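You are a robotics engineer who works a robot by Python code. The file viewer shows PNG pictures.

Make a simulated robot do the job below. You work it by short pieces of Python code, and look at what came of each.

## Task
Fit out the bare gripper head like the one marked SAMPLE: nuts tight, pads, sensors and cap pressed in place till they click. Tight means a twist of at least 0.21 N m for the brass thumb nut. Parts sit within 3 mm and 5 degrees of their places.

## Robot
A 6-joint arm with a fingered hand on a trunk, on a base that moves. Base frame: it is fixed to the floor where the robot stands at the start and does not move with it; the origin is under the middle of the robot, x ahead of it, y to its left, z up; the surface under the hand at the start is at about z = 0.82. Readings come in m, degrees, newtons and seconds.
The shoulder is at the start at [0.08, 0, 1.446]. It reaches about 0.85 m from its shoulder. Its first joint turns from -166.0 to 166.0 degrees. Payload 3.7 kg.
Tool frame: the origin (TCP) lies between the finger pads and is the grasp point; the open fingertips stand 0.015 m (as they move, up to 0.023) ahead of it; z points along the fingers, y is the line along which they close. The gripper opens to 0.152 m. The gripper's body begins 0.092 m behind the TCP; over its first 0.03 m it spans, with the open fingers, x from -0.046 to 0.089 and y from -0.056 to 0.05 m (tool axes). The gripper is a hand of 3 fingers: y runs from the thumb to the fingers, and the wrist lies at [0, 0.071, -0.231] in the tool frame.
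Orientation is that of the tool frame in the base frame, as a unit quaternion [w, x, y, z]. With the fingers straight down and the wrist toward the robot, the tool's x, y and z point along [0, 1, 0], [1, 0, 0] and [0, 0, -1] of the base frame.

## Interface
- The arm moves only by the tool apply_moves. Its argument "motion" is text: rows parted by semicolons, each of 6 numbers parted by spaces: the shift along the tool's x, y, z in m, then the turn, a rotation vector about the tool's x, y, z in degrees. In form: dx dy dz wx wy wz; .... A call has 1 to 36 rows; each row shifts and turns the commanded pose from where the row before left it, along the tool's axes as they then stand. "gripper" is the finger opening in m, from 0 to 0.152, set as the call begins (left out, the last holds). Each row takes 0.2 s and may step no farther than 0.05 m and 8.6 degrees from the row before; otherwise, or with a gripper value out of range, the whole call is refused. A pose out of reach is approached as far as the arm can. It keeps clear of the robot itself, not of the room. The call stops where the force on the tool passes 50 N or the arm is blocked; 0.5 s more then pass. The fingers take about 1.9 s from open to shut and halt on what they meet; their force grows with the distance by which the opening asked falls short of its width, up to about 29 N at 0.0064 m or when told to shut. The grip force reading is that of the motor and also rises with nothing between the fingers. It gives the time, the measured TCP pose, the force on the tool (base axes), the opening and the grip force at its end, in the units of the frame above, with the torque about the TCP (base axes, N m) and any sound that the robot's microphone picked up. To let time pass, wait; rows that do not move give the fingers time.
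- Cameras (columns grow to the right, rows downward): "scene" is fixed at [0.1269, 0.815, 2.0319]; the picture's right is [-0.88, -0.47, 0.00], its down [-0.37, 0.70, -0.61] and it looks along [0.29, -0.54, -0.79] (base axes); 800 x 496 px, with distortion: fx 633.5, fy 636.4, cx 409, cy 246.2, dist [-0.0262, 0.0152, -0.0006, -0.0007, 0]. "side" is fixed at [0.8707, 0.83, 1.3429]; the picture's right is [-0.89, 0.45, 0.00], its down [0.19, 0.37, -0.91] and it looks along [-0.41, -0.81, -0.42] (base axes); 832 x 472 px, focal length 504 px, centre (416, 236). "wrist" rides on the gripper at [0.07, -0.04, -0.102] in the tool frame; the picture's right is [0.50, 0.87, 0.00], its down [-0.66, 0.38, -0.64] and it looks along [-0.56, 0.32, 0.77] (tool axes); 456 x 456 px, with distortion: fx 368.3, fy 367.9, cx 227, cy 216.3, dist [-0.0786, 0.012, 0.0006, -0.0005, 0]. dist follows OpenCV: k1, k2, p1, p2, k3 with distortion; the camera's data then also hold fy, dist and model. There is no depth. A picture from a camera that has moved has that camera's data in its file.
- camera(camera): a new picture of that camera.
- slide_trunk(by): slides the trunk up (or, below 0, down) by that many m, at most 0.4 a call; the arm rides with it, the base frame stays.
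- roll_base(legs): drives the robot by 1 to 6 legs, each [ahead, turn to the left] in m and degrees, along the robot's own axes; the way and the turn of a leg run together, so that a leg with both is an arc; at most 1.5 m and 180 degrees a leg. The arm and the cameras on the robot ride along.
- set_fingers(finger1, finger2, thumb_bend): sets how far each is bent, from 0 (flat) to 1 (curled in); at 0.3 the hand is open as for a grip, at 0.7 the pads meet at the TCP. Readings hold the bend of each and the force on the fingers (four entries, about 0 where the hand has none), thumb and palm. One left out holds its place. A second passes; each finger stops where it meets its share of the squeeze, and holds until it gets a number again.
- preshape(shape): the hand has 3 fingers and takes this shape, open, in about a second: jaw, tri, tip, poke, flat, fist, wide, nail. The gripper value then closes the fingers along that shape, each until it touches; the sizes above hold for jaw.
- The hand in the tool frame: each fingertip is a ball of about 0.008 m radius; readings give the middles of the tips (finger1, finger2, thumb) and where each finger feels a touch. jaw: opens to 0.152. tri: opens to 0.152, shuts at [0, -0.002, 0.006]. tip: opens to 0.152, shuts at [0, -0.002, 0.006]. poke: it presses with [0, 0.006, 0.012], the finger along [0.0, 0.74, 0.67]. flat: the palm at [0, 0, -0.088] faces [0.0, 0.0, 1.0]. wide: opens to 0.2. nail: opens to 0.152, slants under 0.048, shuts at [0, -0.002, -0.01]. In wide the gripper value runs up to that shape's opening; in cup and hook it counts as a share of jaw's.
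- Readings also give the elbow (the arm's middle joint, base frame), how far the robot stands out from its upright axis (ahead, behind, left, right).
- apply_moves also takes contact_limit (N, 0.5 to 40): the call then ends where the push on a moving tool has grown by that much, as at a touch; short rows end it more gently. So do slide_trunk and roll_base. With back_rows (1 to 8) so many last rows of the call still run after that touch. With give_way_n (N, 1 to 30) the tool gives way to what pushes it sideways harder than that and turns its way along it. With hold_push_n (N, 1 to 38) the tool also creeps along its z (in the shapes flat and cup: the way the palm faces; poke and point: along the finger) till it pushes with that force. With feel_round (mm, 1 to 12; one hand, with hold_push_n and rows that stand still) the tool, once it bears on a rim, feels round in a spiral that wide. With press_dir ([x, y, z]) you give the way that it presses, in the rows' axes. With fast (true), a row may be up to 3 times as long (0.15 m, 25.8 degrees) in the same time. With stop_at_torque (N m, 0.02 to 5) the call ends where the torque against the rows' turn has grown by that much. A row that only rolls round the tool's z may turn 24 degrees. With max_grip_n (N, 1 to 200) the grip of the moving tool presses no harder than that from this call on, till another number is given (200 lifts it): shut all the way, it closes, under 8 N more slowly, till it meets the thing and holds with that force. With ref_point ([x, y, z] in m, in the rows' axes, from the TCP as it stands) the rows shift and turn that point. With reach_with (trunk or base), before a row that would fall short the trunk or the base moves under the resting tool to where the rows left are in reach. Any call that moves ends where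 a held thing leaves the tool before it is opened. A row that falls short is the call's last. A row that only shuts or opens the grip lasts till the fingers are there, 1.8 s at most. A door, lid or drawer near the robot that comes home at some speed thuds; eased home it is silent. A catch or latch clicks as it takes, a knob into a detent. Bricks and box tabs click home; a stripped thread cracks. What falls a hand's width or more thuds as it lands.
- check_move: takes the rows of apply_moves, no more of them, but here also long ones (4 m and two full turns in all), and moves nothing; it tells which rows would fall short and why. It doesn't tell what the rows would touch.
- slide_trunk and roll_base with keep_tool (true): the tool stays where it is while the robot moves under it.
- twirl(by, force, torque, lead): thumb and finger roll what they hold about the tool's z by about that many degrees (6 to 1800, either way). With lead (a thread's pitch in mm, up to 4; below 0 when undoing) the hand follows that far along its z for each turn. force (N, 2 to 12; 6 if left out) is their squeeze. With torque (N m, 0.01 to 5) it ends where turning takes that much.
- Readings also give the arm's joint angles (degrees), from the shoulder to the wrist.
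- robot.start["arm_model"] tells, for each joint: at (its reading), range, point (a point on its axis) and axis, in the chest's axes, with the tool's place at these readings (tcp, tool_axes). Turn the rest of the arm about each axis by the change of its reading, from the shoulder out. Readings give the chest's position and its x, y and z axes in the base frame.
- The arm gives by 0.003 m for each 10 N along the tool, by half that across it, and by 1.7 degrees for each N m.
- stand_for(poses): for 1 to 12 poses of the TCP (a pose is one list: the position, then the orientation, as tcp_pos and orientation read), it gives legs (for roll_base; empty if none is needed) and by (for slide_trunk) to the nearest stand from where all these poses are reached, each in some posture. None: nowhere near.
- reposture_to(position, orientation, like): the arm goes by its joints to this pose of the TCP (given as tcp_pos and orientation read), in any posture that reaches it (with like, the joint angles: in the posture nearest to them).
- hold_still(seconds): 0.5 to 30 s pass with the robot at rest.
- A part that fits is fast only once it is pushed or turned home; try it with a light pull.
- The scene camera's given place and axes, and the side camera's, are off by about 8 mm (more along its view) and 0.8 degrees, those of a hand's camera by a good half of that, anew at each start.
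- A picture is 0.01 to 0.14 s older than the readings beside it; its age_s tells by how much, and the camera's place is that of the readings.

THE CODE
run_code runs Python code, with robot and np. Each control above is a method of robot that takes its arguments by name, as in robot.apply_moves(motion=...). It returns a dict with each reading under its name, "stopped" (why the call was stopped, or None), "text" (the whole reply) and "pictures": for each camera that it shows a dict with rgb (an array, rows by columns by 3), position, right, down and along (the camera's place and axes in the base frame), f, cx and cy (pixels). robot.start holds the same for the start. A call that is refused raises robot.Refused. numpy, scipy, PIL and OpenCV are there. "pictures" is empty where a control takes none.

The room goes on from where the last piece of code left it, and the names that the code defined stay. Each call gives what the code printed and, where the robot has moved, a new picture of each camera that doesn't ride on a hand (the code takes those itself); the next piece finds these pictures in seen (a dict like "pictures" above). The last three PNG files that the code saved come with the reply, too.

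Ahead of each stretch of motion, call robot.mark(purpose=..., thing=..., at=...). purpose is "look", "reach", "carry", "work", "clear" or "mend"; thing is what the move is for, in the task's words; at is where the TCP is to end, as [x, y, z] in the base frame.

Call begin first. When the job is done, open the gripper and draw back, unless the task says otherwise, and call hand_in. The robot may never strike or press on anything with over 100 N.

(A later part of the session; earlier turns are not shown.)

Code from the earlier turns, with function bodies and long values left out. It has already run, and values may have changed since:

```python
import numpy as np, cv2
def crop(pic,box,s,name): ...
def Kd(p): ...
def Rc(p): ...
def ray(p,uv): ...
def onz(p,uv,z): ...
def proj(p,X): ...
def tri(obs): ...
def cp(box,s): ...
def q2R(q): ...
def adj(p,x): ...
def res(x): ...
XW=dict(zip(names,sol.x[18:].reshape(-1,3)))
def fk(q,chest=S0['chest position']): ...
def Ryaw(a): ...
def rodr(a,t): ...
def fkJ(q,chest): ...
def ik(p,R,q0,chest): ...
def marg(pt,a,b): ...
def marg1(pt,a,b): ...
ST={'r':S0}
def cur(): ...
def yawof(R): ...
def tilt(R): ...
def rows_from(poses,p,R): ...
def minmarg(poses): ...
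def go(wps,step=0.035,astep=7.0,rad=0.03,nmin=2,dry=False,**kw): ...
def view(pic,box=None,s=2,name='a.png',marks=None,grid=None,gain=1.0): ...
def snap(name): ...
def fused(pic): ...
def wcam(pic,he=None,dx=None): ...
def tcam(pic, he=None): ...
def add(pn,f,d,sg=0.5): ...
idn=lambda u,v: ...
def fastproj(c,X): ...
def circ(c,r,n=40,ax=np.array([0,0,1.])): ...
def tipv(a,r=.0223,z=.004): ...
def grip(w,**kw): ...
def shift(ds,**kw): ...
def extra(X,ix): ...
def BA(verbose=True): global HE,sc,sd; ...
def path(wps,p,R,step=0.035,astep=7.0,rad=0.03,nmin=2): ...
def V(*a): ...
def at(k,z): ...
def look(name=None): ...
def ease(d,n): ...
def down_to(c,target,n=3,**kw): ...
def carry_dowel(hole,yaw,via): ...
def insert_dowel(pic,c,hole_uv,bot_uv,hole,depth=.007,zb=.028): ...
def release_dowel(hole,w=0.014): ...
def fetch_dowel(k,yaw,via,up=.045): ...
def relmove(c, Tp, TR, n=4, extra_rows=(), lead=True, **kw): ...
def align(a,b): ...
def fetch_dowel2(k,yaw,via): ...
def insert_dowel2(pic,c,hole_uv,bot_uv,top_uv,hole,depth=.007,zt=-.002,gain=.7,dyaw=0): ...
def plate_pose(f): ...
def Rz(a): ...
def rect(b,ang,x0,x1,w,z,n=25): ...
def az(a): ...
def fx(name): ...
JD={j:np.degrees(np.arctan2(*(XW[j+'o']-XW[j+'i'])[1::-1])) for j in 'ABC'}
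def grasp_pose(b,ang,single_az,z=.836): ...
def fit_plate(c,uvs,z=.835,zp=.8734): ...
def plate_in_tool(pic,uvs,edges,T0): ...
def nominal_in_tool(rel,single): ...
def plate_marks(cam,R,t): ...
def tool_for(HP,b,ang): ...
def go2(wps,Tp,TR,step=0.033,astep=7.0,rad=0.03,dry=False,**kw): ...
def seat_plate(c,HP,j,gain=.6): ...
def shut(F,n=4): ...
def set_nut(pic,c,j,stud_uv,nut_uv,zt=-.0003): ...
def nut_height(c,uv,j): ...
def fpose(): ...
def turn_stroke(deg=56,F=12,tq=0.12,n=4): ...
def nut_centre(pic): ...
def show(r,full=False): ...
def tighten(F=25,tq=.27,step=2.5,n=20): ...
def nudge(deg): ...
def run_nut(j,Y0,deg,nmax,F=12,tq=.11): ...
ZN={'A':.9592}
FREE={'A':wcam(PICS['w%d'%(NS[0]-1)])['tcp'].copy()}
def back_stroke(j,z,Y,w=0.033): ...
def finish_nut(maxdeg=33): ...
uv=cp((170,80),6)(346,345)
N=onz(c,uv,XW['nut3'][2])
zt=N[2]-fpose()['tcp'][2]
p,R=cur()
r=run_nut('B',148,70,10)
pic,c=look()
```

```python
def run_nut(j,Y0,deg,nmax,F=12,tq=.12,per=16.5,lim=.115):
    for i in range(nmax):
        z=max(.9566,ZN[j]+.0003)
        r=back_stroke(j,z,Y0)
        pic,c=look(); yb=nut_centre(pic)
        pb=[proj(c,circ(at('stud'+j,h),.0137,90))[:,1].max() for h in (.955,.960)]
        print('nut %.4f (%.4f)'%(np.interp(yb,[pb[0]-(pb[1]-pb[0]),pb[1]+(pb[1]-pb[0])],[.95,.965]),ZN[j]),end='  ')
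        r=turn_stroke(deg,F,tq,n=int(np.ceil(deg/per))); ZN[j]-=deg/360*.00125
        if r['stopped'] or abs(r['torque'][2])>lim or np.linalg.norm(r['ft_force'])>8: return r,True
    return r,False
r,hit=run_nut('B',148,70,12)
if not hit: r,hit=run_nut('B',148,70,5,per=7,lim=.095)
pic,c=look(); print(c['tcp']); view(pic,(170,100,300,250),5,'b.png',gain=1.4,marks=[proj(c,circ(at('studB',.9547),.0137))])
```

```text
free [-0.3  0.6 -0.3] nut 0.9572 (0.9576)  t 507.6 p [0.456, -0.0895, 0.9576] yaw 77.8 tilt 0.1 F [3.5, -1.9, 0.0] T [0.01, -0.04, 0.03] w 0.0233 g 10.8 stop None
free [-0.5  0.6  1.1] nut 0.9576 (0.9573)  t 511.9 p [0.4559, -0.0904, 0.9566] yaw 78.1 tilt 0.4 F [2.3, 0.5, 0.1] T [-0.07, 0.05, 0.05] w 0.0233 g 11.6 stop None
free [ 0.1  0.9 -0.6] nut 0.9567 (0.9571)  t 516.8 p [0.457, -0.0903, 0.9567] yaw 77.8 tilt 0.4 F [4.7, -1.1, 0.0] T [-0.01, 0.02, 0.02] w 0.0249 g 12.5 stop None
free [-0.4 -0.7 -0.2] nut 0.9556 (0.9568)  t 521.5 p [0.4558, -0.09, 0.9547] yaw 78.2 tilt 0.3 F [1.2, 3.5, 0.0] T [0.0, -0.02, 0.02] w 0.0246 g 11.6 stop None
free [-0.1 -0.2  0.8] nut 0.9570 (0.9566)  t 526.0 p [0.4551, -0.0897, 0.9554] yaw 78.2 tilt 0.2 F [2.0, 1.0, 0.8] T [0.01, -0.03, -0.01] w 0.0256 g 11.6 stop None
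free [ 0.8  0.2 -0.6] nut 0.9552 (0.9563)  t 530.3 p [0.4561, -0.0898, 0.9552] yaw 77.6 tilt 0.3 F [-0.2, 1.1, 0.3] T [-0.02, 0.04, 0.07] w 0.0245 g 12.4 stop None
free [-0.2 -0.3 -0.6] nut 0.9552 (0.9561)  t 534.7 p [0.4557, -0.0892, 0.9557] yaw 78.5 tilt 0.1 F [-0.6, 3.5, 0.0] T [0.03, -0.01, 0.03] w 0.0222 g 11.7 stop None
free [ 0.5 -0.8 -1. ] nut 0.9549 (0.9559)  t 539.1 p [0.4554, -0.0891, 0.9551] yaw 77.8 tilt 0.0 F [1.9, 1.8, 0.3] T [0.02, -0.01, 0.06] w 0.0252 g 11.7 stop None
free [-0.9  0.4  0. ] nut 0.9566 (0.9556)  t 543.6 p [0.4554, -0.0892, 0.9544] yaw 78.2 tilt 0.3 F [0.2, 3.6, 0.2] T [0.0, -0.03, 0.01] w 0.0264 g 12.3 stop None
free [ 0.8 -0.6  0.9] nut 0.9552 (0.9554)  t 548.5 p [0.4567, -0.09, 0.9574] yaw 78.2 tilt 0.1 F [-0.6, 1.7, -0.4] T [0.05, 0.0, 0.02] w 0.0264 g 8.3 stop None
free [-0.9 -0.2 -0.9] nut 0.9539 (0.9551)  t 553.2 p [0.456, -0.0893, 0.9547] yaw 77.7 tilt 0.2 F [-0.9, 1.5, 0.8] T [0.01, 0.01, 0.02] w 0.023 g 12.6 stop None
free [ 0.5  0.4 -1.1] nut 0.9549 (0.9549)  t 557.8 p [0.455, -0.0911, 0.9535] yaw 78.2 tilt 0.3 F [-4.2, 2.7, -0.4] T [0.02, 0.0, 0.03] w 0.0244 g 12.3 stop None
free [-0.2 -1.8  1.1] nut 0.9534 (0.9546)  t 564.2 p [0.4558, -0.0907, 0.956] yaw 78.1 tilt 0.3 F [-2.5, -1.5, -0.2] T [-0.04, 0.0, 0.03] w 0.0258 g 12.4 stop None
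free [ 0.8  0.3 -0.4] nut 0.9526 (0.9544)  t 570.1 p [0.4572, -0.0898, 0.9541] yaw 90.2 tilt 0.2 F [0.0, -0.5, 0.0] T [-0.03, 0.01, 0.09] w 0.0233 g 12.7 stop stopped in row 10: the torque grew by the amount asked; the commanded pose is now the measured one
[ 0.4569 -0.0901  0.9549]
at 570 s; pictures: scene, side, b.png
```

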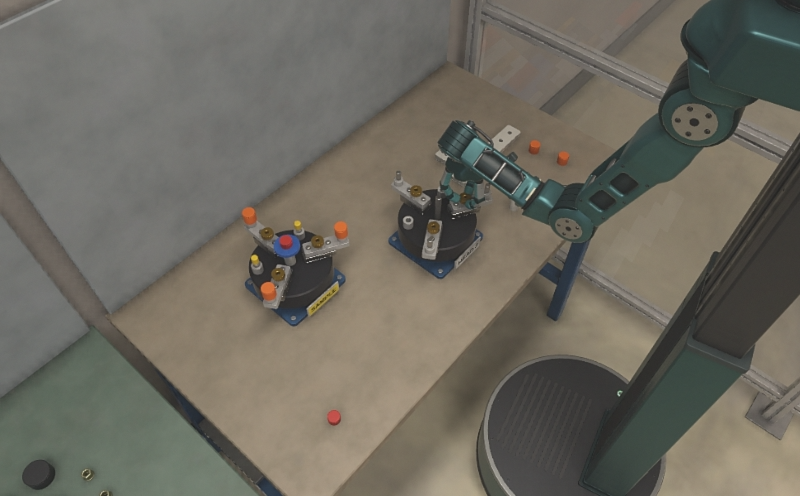

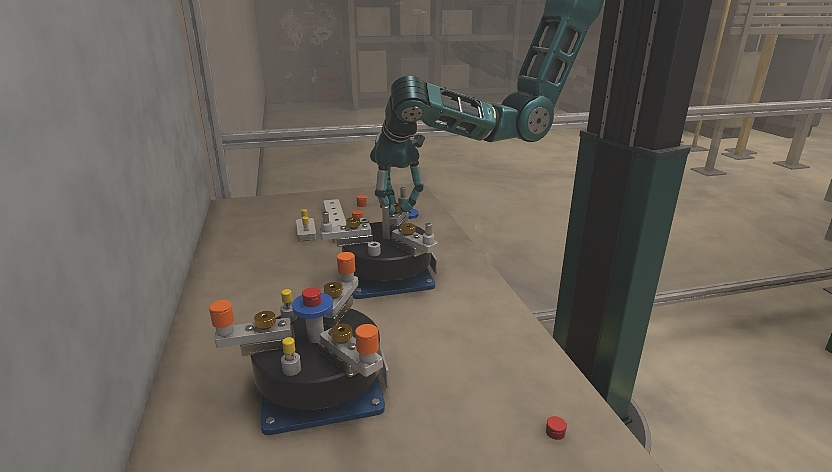

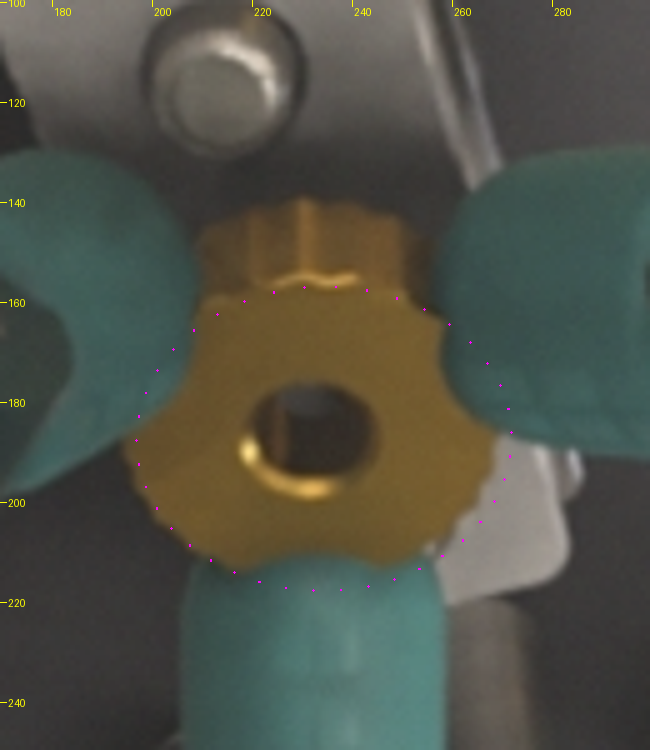

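```python
FREE['B']=c['tcp'].copy()
r=back_stroke('B',.956,113)
r=finish_nut(36)
pic,c=look(); print(c['tcp']); view(pic,(170,100,300,250),5,'b.png',gain=1.4,marks=[proj(c,circ(at('studB',.9547),.0137))])
```

```text
free [-0.8 -0.3  0.2] t 576.8 p [0.4569, -0.089, 0.9556] yaw 96.2 tilt 0.6 F [0.5, -2.9, -0.8] T [0.02, 0.01, 0.18] w 0.0255 g 25.0 stop stopped in row 11: the torque grew by the amount asked; the commanded pose is now the measured one
    {'touch': [[0.013, 0.006, 0.0052], [-0.0105, 0.0071, 0.0044], [0.0006, -0.0142, 0.0051]]}
[22.1, 20.4, 0.0, 0.0, 26.7, 0.1] [[0.0171, 0.0106, 0.0054], [-0.0155, 0.0091, 0.0048], [-0.0002, -0.0188, 0.0049]]
t 577.7 p [0.4571, -0.0891, 0.9557] yaw 91.6 tilt 0.7 F [1.6, -2.3, -0.3] T [-0.04, -0.01, 0.27] w 0.0254 g 25.5 stop None
t 579.4 p [0.4573, -0.0892, 0.956] yaw 89.9 tilt 0.6 F [0.0, -2.1, -2.0] T [-0.02, 0.03, 0.27] w 0.0252 g 24.2 stop None
t 580.2 p [0.4574, -0.0892, 0.9561] yaw 87.7 tilt 0.5 F [0.1, -2.9, -2.1] T [-0.01, 0.01, 0.3] w 0.0252 g 24.8 stop None
[22.8, 19.0, 0.0, 0.0, 26.6, 0.1] [[0.0128, 0.0067, 0.0047], [-0.0108, 0.0056, 0.0051], [0.0015, -0.0142, 0.0049]]
[ 0.4577 -0.09    0.9563]
at 580 s; pictures: scene, side, b.png
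```

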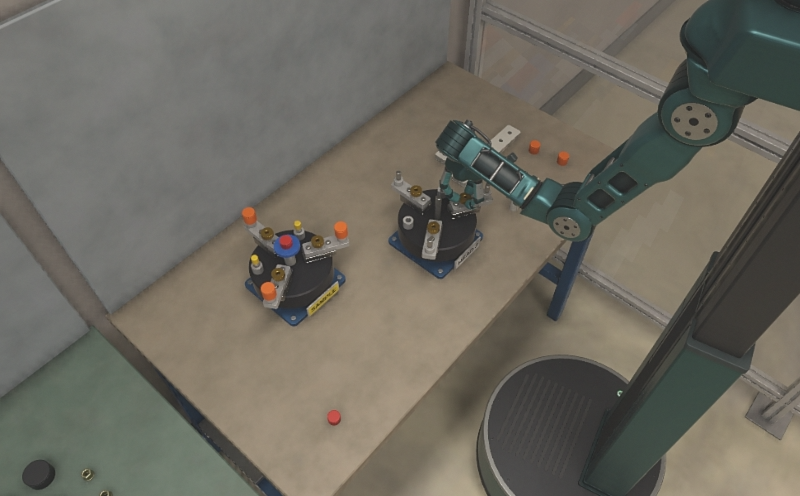

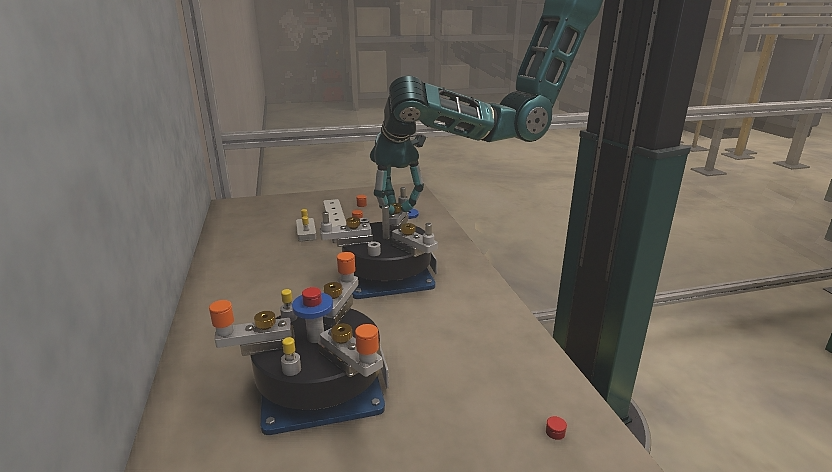

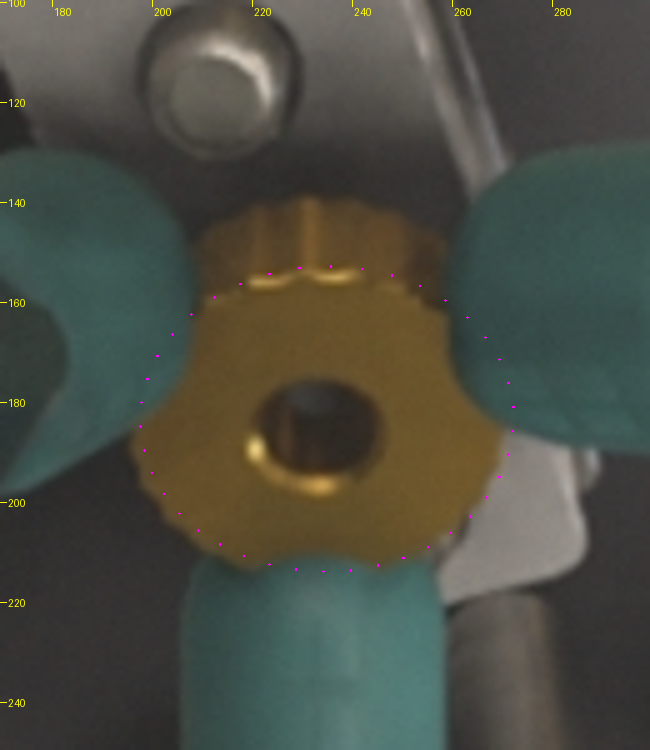

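```python
robot.mark(purpose='clear',thing='brass thumb nut',at=list(at('studB',1.0)))
r=grip(0.044)
for j in 'ABC': XW['P'+j]=at('stud'+j,.9762)+.054*az(JD[j])
for h in (1.36,1.34):
    print(h,{k:[round(marg1(XW[k]-[0,0,.006],a,[0,0,h])) for a in (90,105,120)] for k in ('pad1','pad2','pad3','sen1','sen2','spacer','disc')})
    print({k:[round(marg1(at(k,1.02),a,[0,0,h])) for a in (120,135,150)] for k in ('PA','PB','PC','post')})
robot.mark(purpose='reach',thing='pad',at=list(XW['pad1']))
p,R=cur()
r=go([(p+[0,0,.05],89),(V(.46,-.2,1.0),98),(at('pad1',.985),108)],rad=[.016,.05],step=.035)
r=show(robot.slide_trunk(by=-0.097))
pic,c=look(); print(pic['name'],XW['pad1']-c['tcp'])
view(pic,name='a.png',marks=[proj(c,circ(XW['pad1'],.014))]+[proj(c,XW[k]) for k in ('sen1','sen2','spacer','pad2')],gain=1.2)
view(pic,(170,70,300,200),6,'b.png',gain=1.1,marks=[proj(c,circ(XW['pad1'],.014)),proj(c,circ(at('pad1',.821),.014))])
```

```text
t 582.1 p [0.4561, -0.0896, 0.956] yaw 87.1 tilt 0.5 F [-1.0, -0.6, -0.5] T [0.03, -0.04, 0.01] w 0.046 g 0.1 stop None
1.36 {'pad1': [42, 33, 15], 'pad2': [34, 21, 1], 'pad3': [28, 10, -10], 'sen1': [-99, -99, -99], 'sen2': [-99, -99, 6], 'spacer': [24, 31, 17], 'disc': [36, 19, 1]}
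{'PA': [17, 22, 13], 'PB': [1, 4, -2], 'PC': [-7, -2, 3], 'post': [2, 6, 9]}
1.34 {'pad1': [38, 32, 14], 'pad2': [38, 20, 0], 'pad3': [27, 9, -10], 'sen1': [-99, -99, -99], 'sen2': [-99, 0, 17], 'spacer': [20, 27, 16], 'disc': [34, 18, 0]}
{'PA': [15, 19, 12], 'PB': [-3, -1, -3], 'PC': [-10, -5, -1], 'post': [-1, 3, 6]}
t 585.0 p [0.4558, -0.3406, 0.9858] yaw 107.9 tilt 0.2 F [0.6, -0.9, 0.5] T [-0.01, -0.01, 0.03] w 0.046 g 0.1 stop None
t 586.7 p [0.4555, -0.3387, 0.8889] yaw 107.9 tilt 0.1 F [-0.3, -0.1, 1.1] T [0.01, -0.01, 0.03] w 0.046 g 0.0 stop None
w145 [-0.0002  0.0009 -0.0424]
at 587 s; pictures: scene, side, a.png, b.png
```

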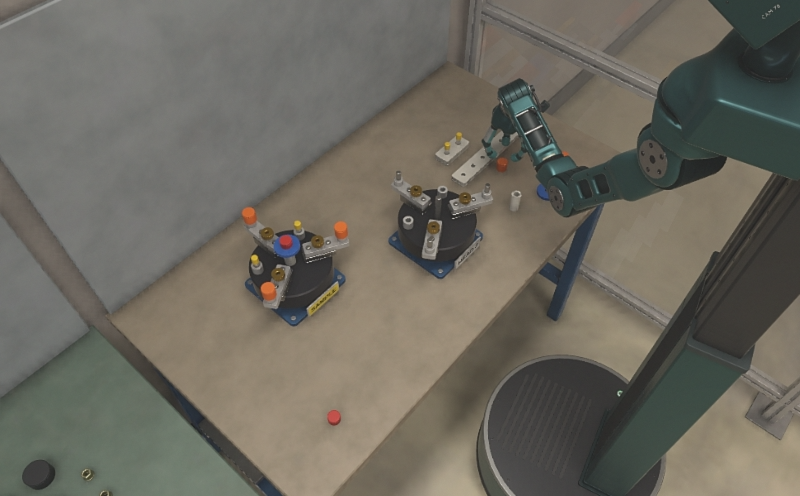

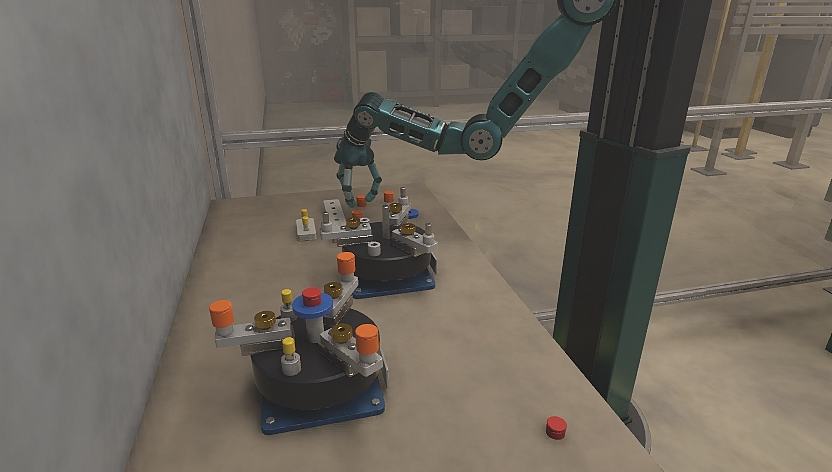

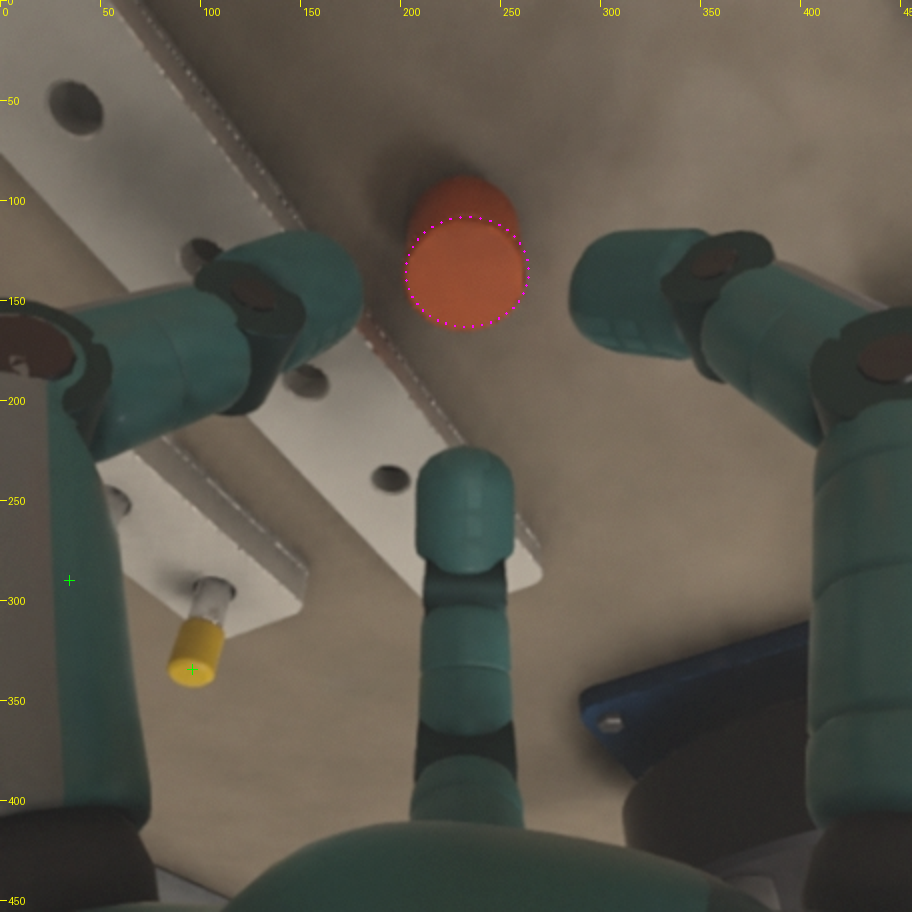

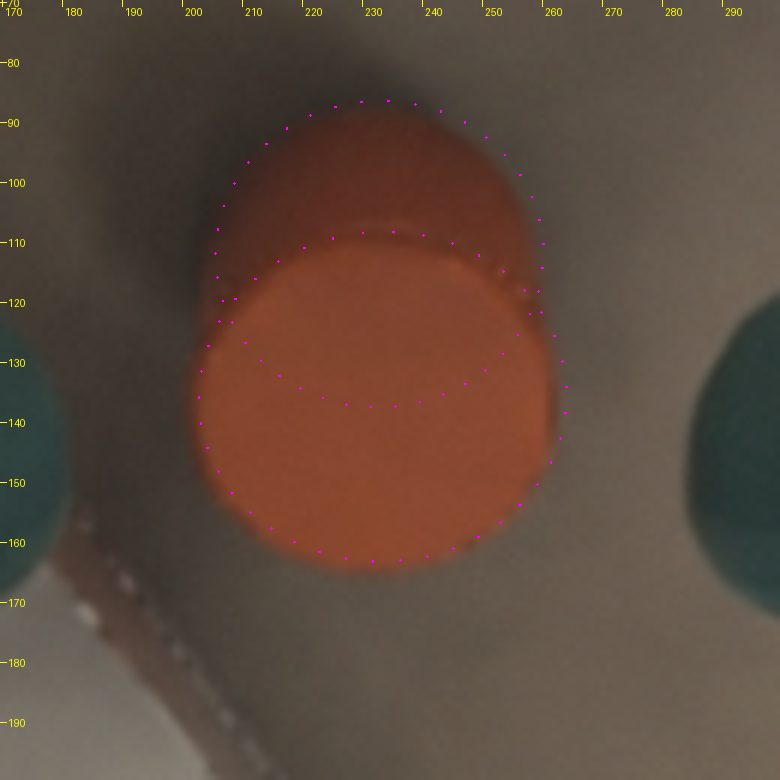

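```python
print(cur())
print({k:np.round(v,4).tolist() for k,v in XW.items()})
```

```text
(array([ 0.4555, -0.3387,  0.8889]), array([[-0.9514, -0.3081,  0.0003],
       [-0.3081,  0.9513, -0.002 ],
       [ 0.0003, -0.002 , -1.    ]]))
{'S_padA': [0.8427, 0.2007, 0.979], 'S_padB': [0.6457, 0.1389, 0.979], 'S_padC': [0.6896, 0.3395, 0.979], 'S_cap': [0.7263, 0.226, 0.9823], 'S_sen1': [0.7477, 0.1583, 0.9527], 'S_sen2': [0.7746, 0.2792, 0.9527], 'S_nutA': [0.7901, 0.2115, 0.9561], 'S_nutB': [0.6821, 0.1777, 0.9561], 'S_nutC': [0.7062, 0.2891, 0.9561], 'S_b1': [0.6722, 0.3113, 0.836], 'S_b2': [0.8121, 0.2805, 0.836], 'post': [0.5003, -0.0411, 0.9773], 'sock1': [0.5218, -0.1099, 0.9256], 'sock2': [0.5485, 0.0121, 0.9255], 'H_b1': [0.4455, 0.0448, 0.836], 'H_b2': [0.5856, 0.0143, 0.836], 'Co': [0.4736, 0.0426, 0.9239], 'Ci': [0.487, 0.0007, 0.9238], 'Ao': [0.5862, -0.0599, 0.9238], 'Ai': [0.5432, -0.0505, 0.9238], 'Bi': [0.4707, -0.0736, 0.9238], 'Bo': [0.4412, -0.1062, 0.9237], 'studA': [0.5647, -0.0552, 0.9473], 'studB': [0.456, -0.0898, 0.9475], 'studC': [0.4803, 0.0217, 0.9473], 'pad1': [0.455, -0.3385, 0.8469], 'pad2': [0.4029, -0.4428, 0.8469], 'pad3': [0.3207, -0.44, 0.8469], 'sen1': [0.5905, -0.3525, 0.8723], 'sen2': [0.6011, -0.3034, 0.8724], 'nut1': [0.5778, 0.3753, 0.8386], 'nut2': [0.417, 0.375, 0.8386], 'nut3': [0.3299, -0.1742, 0.8386], 'cap': [0.4734, 0.46, 0.8375], 'F1a': [0.445, 0.264, 0.8353], 'F1b': [0.4345, 0.2838, 0.8354], 'F1c': [0.4242, 0.3028, 0.8353], 'F2a': [0.4552, 0.1415, 0.8353], 'F2b': [0.4338, 0.1458, 0.8353], 'F2c': [0.4122, 0.1505, 0.8353], 'F1p': [0.4606, 0.2362, 0.8736], 'F2p': [0.4866, 0.1346, 0.8736], 'F3p': [0.364, 0.0801, 0.8737], 'disc': [0.3159, -0.3167, 0.83], 'spacer': [0.3739, -0.2285, 0.8727], 'd6': [0.4852, -0.4626, 0.8567], 'd1':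 [0.5299, -0.2571, 0.8565], 'd2': [0.521, -0.2984, 0.8565], 'd3': [0.5119, -0.3397, 0.8565], 'd4': [0.5031, -0.3806, 0.8566], 'd5': [0.4941, -0.4217, 0.8566], 'h1': [0.5299, -0.2571, 0.837], 'h2': [0.5211, -0.2984, 0.837], 'h3': [0.512, -0.3397, 0.8369], 'h4': [0.5031, -0.3806, 0.8369], 'h5': [0.4941, -0.4217, 0.8369], 'h6': [0.4851, -0.4628, 0.8369], 'H_b3': [0.4146, -0.0959, 0.836], 'F3a': [0.3466, 0.0533, 0.8353], 'F3b': [0.3346, 0.0349, 0.8353], 'F3c': [0.3229, 0.0162, 0.8353], 'H_b4': [0.556, -0.1265, 0.836], 'G1a': [0.5265, 0.23, 0.8351], 'G1b': [0.5168, 0.2494, 0.8351], 'G1c': [0.5066, 0.2692, 0.8351], 'G1p': [0.5424, 0.201, 0.8734], 'PA': [0.6175, -0.0666, 0.9762], 'PB': [0.4198, -0.1299, 0.9762], 'PC': [0.4638, 0.0731, 0.9762]}
at 587 s; pictures: none, as the robot has not moved
```

```python
pic,c=look(); print(c['tcp'],yawof(c['R']))
view(pic,None,2,'a.png',marks=[proj(c,circ(XW['pad1'],0.014)),proj(c,XW['pad1'])])
view(fx('side'),None,2,'b.png'); view(fx('scene'),None,2,'c.png')
```

```text
[ 0.4553 -0.3394  0.8894] 107.9601018469162
at 587 s; pictures: a.png, b.png, c.png
```

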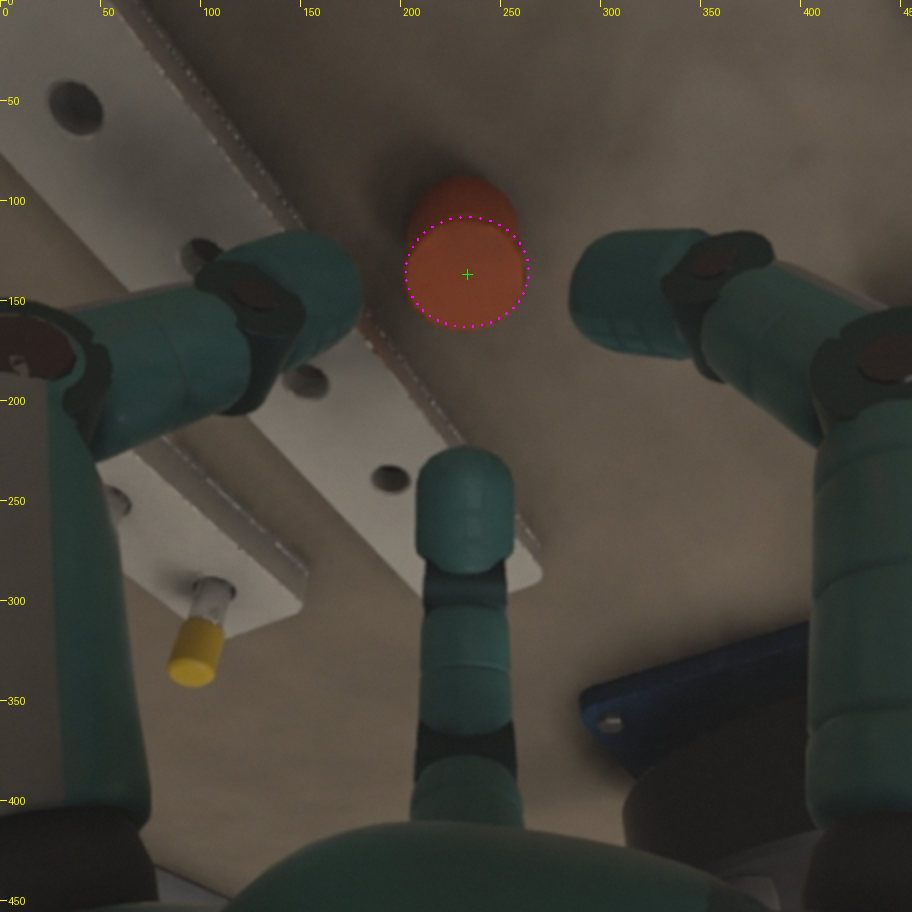

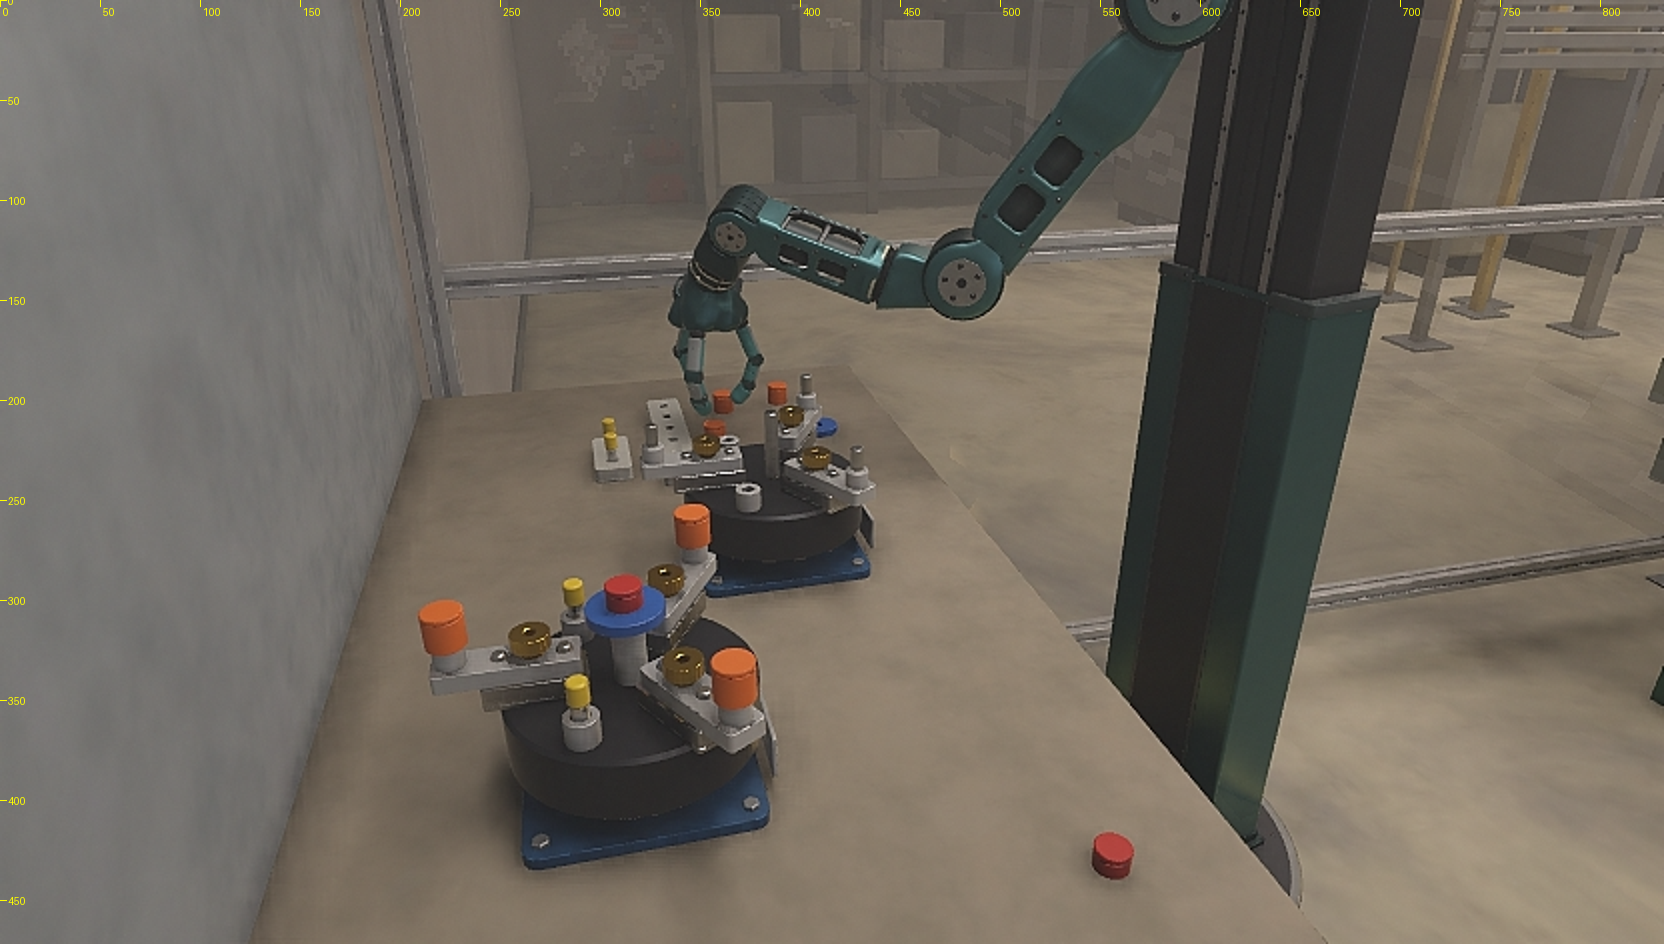

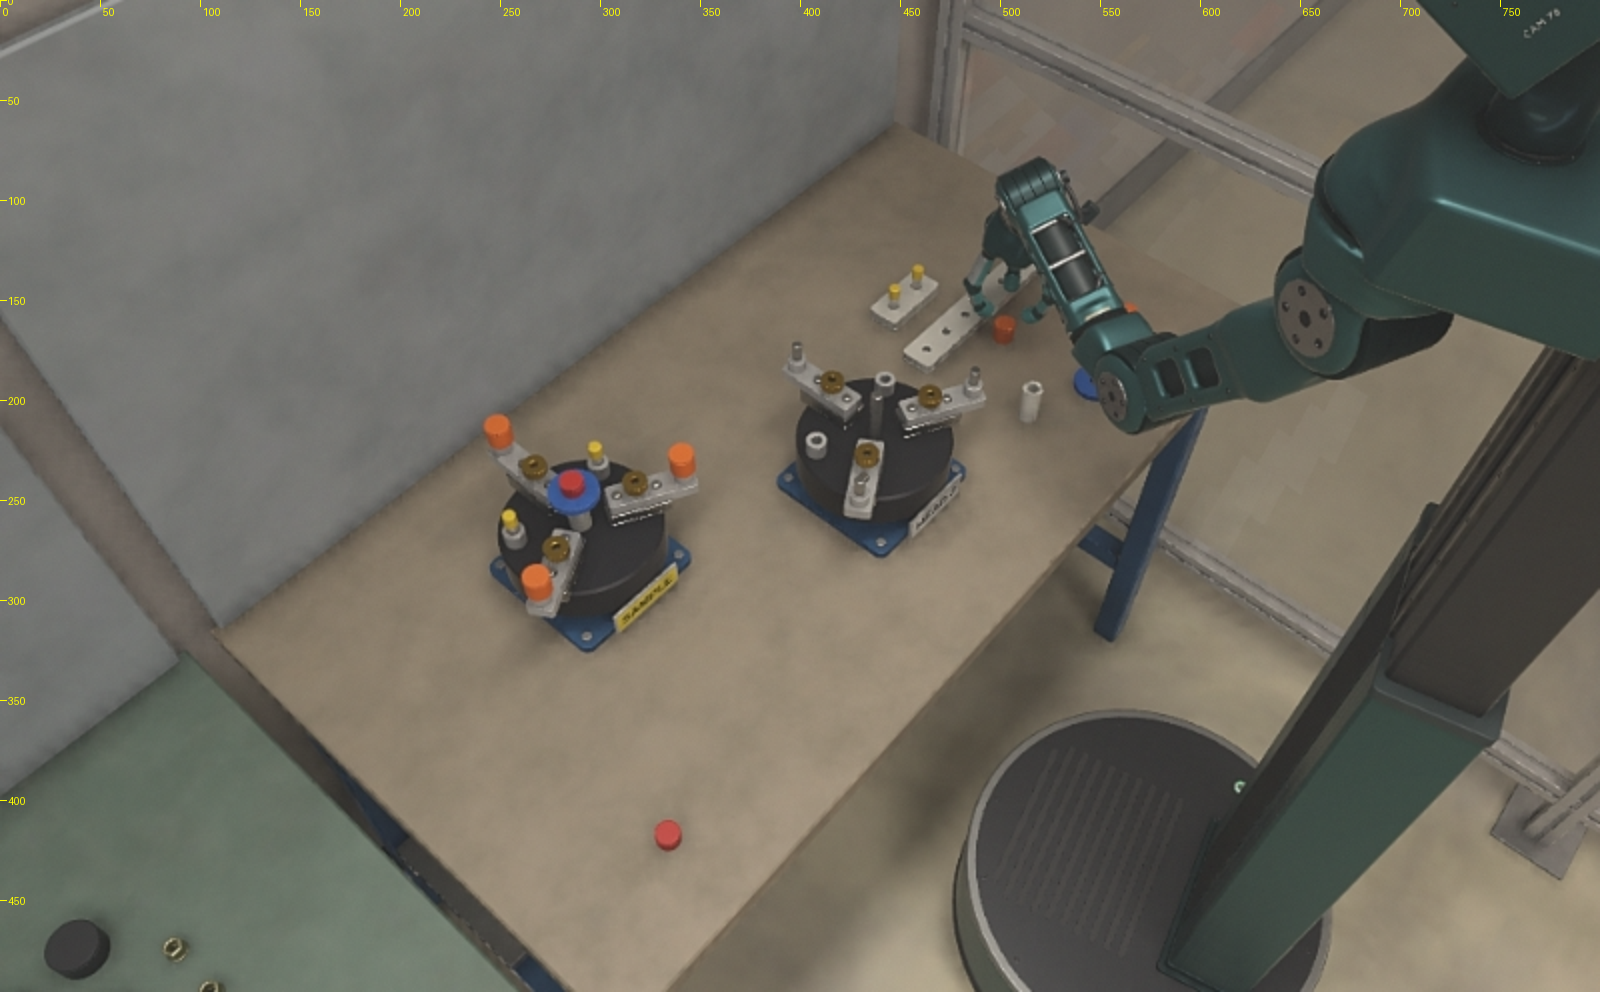

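```python
X=onz(c,(231.9,138.0),0.8468); print(X)
tgt=V(X[0],X[1],0.8415)
robot.mark(purpose='reach',thing='pad',at=tgt.tolist())
down_to(c,tgt,4)
c1=fpose(); print(c1['tcp'])
r=shut(29,4)
pic,c=look(); print(c['tcp'])
tc=tcam(pic)
zt=c['tcp'][2]-0.8468
view(pic,(132,100,332,300),5,'a.png',marks=[proj(tc,circ(V(0,0,zt),0.0137)),proj(tc,V(0,0,zt))],gain=1.4)
```

```text
[ 0.4559 -0.3385  0.8468]
t 588.0 p [0.4556, -0.3378, 0.84] yaw 107.9 tilt 0.2 F [-0.1, 0.5, -0.1] T [0.01, 0.0, -0.02] w 0.046 g 0.0 stop None
[ 0.4554 -0.3373  0.8405]
t 590.1 p [0.4556, -0.3378, 0.8395] yaw 107.9 tilt 0.2 F [0.1, -0.9, -0.2] T [-0.01, 0.01, -0.03] w 0.0262 g 28.9 stop None
[[0.0151, 0.0095, 0.0044], [-0.0151, 0.0094, 0.0052], [0.0007, -0.021, 0.0046]] [25.3, 25.5, 0.0, 0.0, 28.6, 0.0]
[ 0.4554 -0.3376  0.8401]
at 590 s; pictures: scene, side, a.png
```

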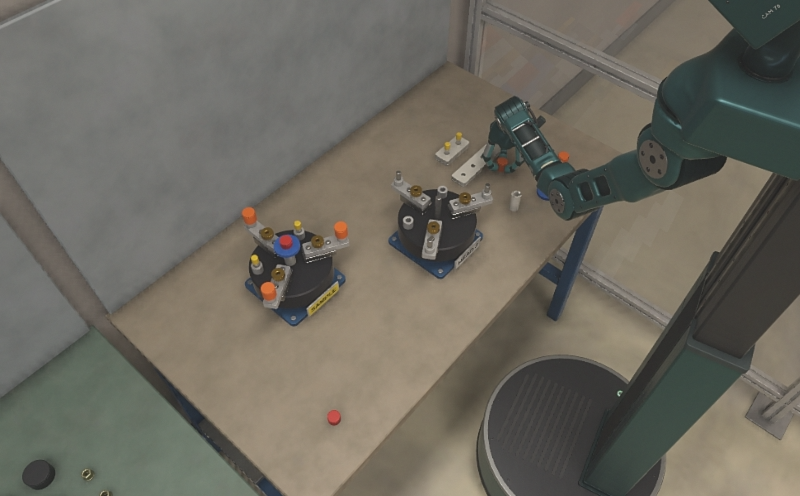

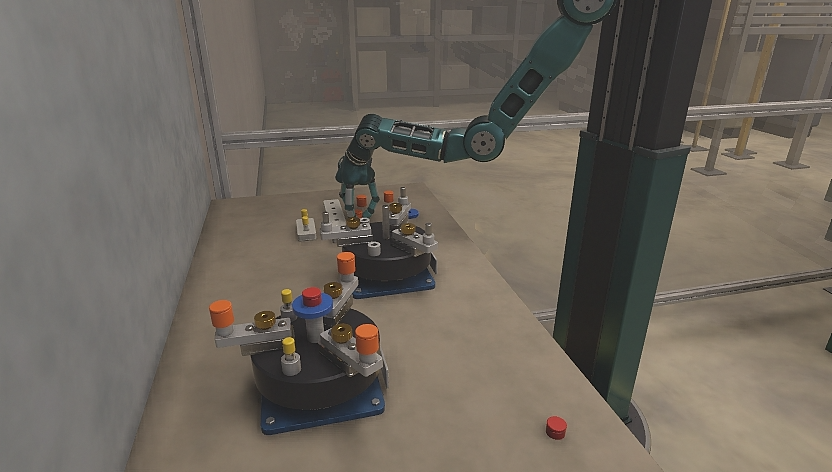

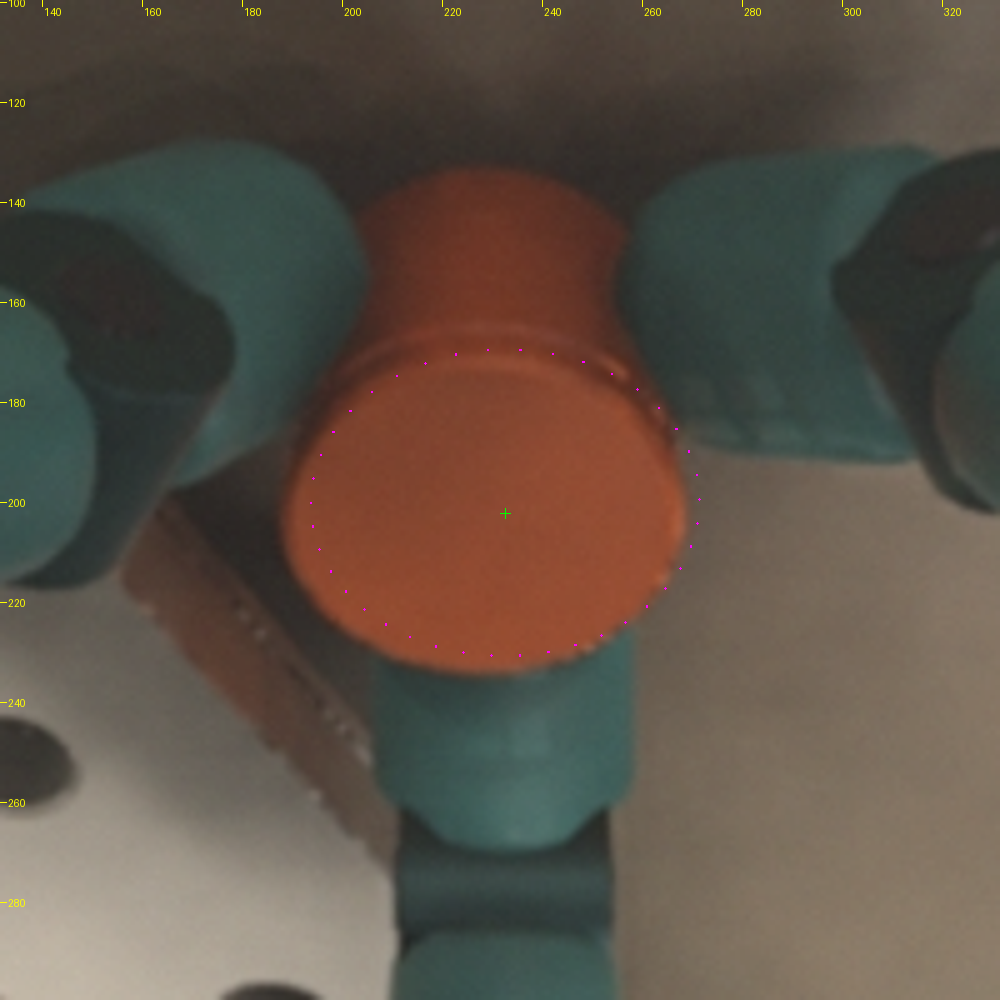

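```python
print(ST['r']['chest position'],ST['r']['joint angles'])
for ch in [1.34,1.358,1.38,1.40,1.42]:
    print('chest',ch)
    for nm,pt in [('pad2',at('pad2',0.84)),('pad3',at('pad3',0.84)),('PA',at('PA',1.036)),('PB',at('PB',1.036)),('PC',at('PC',1.036)),('PAl',at('PA',0.972))]:
        print('  ',nm,[(y,round(marg1(pt,y,[0,0,ch]))) for y in ([70,80,90,100,110,120] if 'pad' in nm else [110,120,130,140,150,160,170])])
```

```text
[-0.0006, 0.0002, 1.3578] [37.3, 26.1, 0.0, 72.4, -23.8, -65.8, -142.0]
chest 1.34
   pad2 [(70, 29), (80, 34), (90, 38), (100, 26), (110, 13), (120, 0)]
   pad3 [(70, 38), (80, 38), (90, 27), (100, 15), (110, 3), (120, -10)]
   PA [(110, 9), (120, 13), (130, 16), (140, 18), (150, 11), (160, 3), (170, -6)]
   PB [(110, -8), (120, -6), (130, -5), (140, -4), (150, -3), (160, -8), (170, -14)]
   PC [(110, -15), (120, -11), (130, -8), (140, -6), (150, -3), (160, -2), (170, -1)]
   PAl [(110, 17), (120, 21), (130, 24), (140, 23), (150, 14), (160, 4), (170, -5)]
chest 1.358
   pad2 [(70, 23), (80, 29), (90, 34), (100, 28), (110, 15), (120, 1)]
   pad3 [(70, 41), (80, 40), (90, 28), (100, 16), (110, 3), (120, -10)]
   PA [(110, 11), (120, 15), (130, 18), (140, 21), (150, 12), (160, 3), (170, -5)]
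   PB [(110, -5), (120, -3), (130, -1), (140, 0), (150, -3), (160, -9), (170, -15)]
   PC [(110, -13), (120, -9), (130, -6), (140, -3), (150, 0), (160, 2), (170, 3)]
   PAl [(110, 19), (120, 23), (130, 27), (140, 25), (150, 15), (160, 5), (170, -5)]
chest 1.38
   pad2 [(70, 13), (80, 21), (90, 27), (100, 31), (110, 16), (120, 1)]
   pad3 [(70, 43), (80, 42), (90, 30), (100, 18), (110, 4), (120, -10)]
   PA [(110, 14), (120, 18), (130, 21), (140, 22), (150, 13), (160, 4), (170, -5)]
   PB [(110, -1), (120, 1), (130, 3), (140, 5), (150, -2), (160, -9), (170, -15)]
   PC [(110, -11), (120, -7), (130, -3), (140, 0), (150, 3), (160, 6), (170, 7)]
   PAl [(110, 23), (120, 27), (130, 30), (140, 26), (150, 16), (160, 6), (170, -5)]
chest 1.4
   pad2 [(70, -99), (80, 11), (90, 19), (100, 23), (110, 18), (120, 2)]
   pad3 [(70, 37), (80, 41), (90, 33), (100, 19), (110, 5), (120, -10)]
   PA [(110, 17), (120, 20), (130, 24), (140, 23), (150, 14), (160, 4), (170, -5)]
   PB [(110, 2), (120, 5), (130, 8), (140, 6), (150, -1), (160, -9), (170, -16)]
   PC [(110, -9), (120, -4), (130, 0), (140, 4), (150, 7), (160, 10), (170, 8)]
   PAl [(110, 26), (120, 30), (130, 33), (140, 28), (150, 17), (160, 6), (170, -5)]
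chest 1.42
   pad2 [(70, -99), (80, -99), (90, 5), (100, 13), (110, 17), (120, 3)]
   pad3 [(70, 31), (80, 35), (90, 35), (100, 21), (110, 6), (120, -10)]
   PA [(110, 19), (120, 23), (130, 27), (140, 24), (150, 15), (160, 5), (170, -5)]
   PB [(110, 5), (120, 9), (130, 12), (140, 7), (150, -1), (160, -9), (170, -17)]
   PC [(110, -6), (120, -1), (130, 3), (140, 7), (150, 10), (160, 13), (170, 9)]
   PAl [(110, 29), (120, 33), (130, 37), (140, 29), (150, 18), (160, 7), (170, -5)]
at 590 s; pictures: none, as the robot has not moved
```

```python
T=at('PA',1.036)
robot.mark(purpose='carry',thing='pad',at=T.tolist())
show(robot.slide_trunk(by=0.05))
print(ST['r']['chest position'])
p,R=cur()
go([(V(0.50,-0.26,1.03),118),(T,130)],rad=[0.09],step=0.04)
pic,c=look(); print(c['tcp'],yawof(c['R']),tilt(c['R']))
tc=tcam(pic)
view(pic,(152,80,312,240),6,'a.png',marks=[proj(c,circ(XW['PA'],0.00575,20)),proj(c,XW['PA'])],gain=1.5)
view(pic,None,2,'b.png',gain=1.3)
```

```text
t 591.3 p [0.4563, -0.3376, 0.89] yaw 107.9 tilt 0.2 F [0.3, 0.1, 1.4] T [0.01, 0.02, -0.01] w 0.0262 g 29.0 stop None
[0.0003, 0.0005, 1.4065]
t 594.4 p [0.6182, -0.0659, 1.0364] yaw 130.1 tilt 0.3 F [0.0, 0.3, -0.4] T [-0.01, 0.01, 0.0] w 0.0261 g 29.3 stop None
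[ 0.6175 -0.0653  1.0361] 130.1010238853932 0.17814643590497148
at 594 s; pictures: scene, side, a.png, b.png
```

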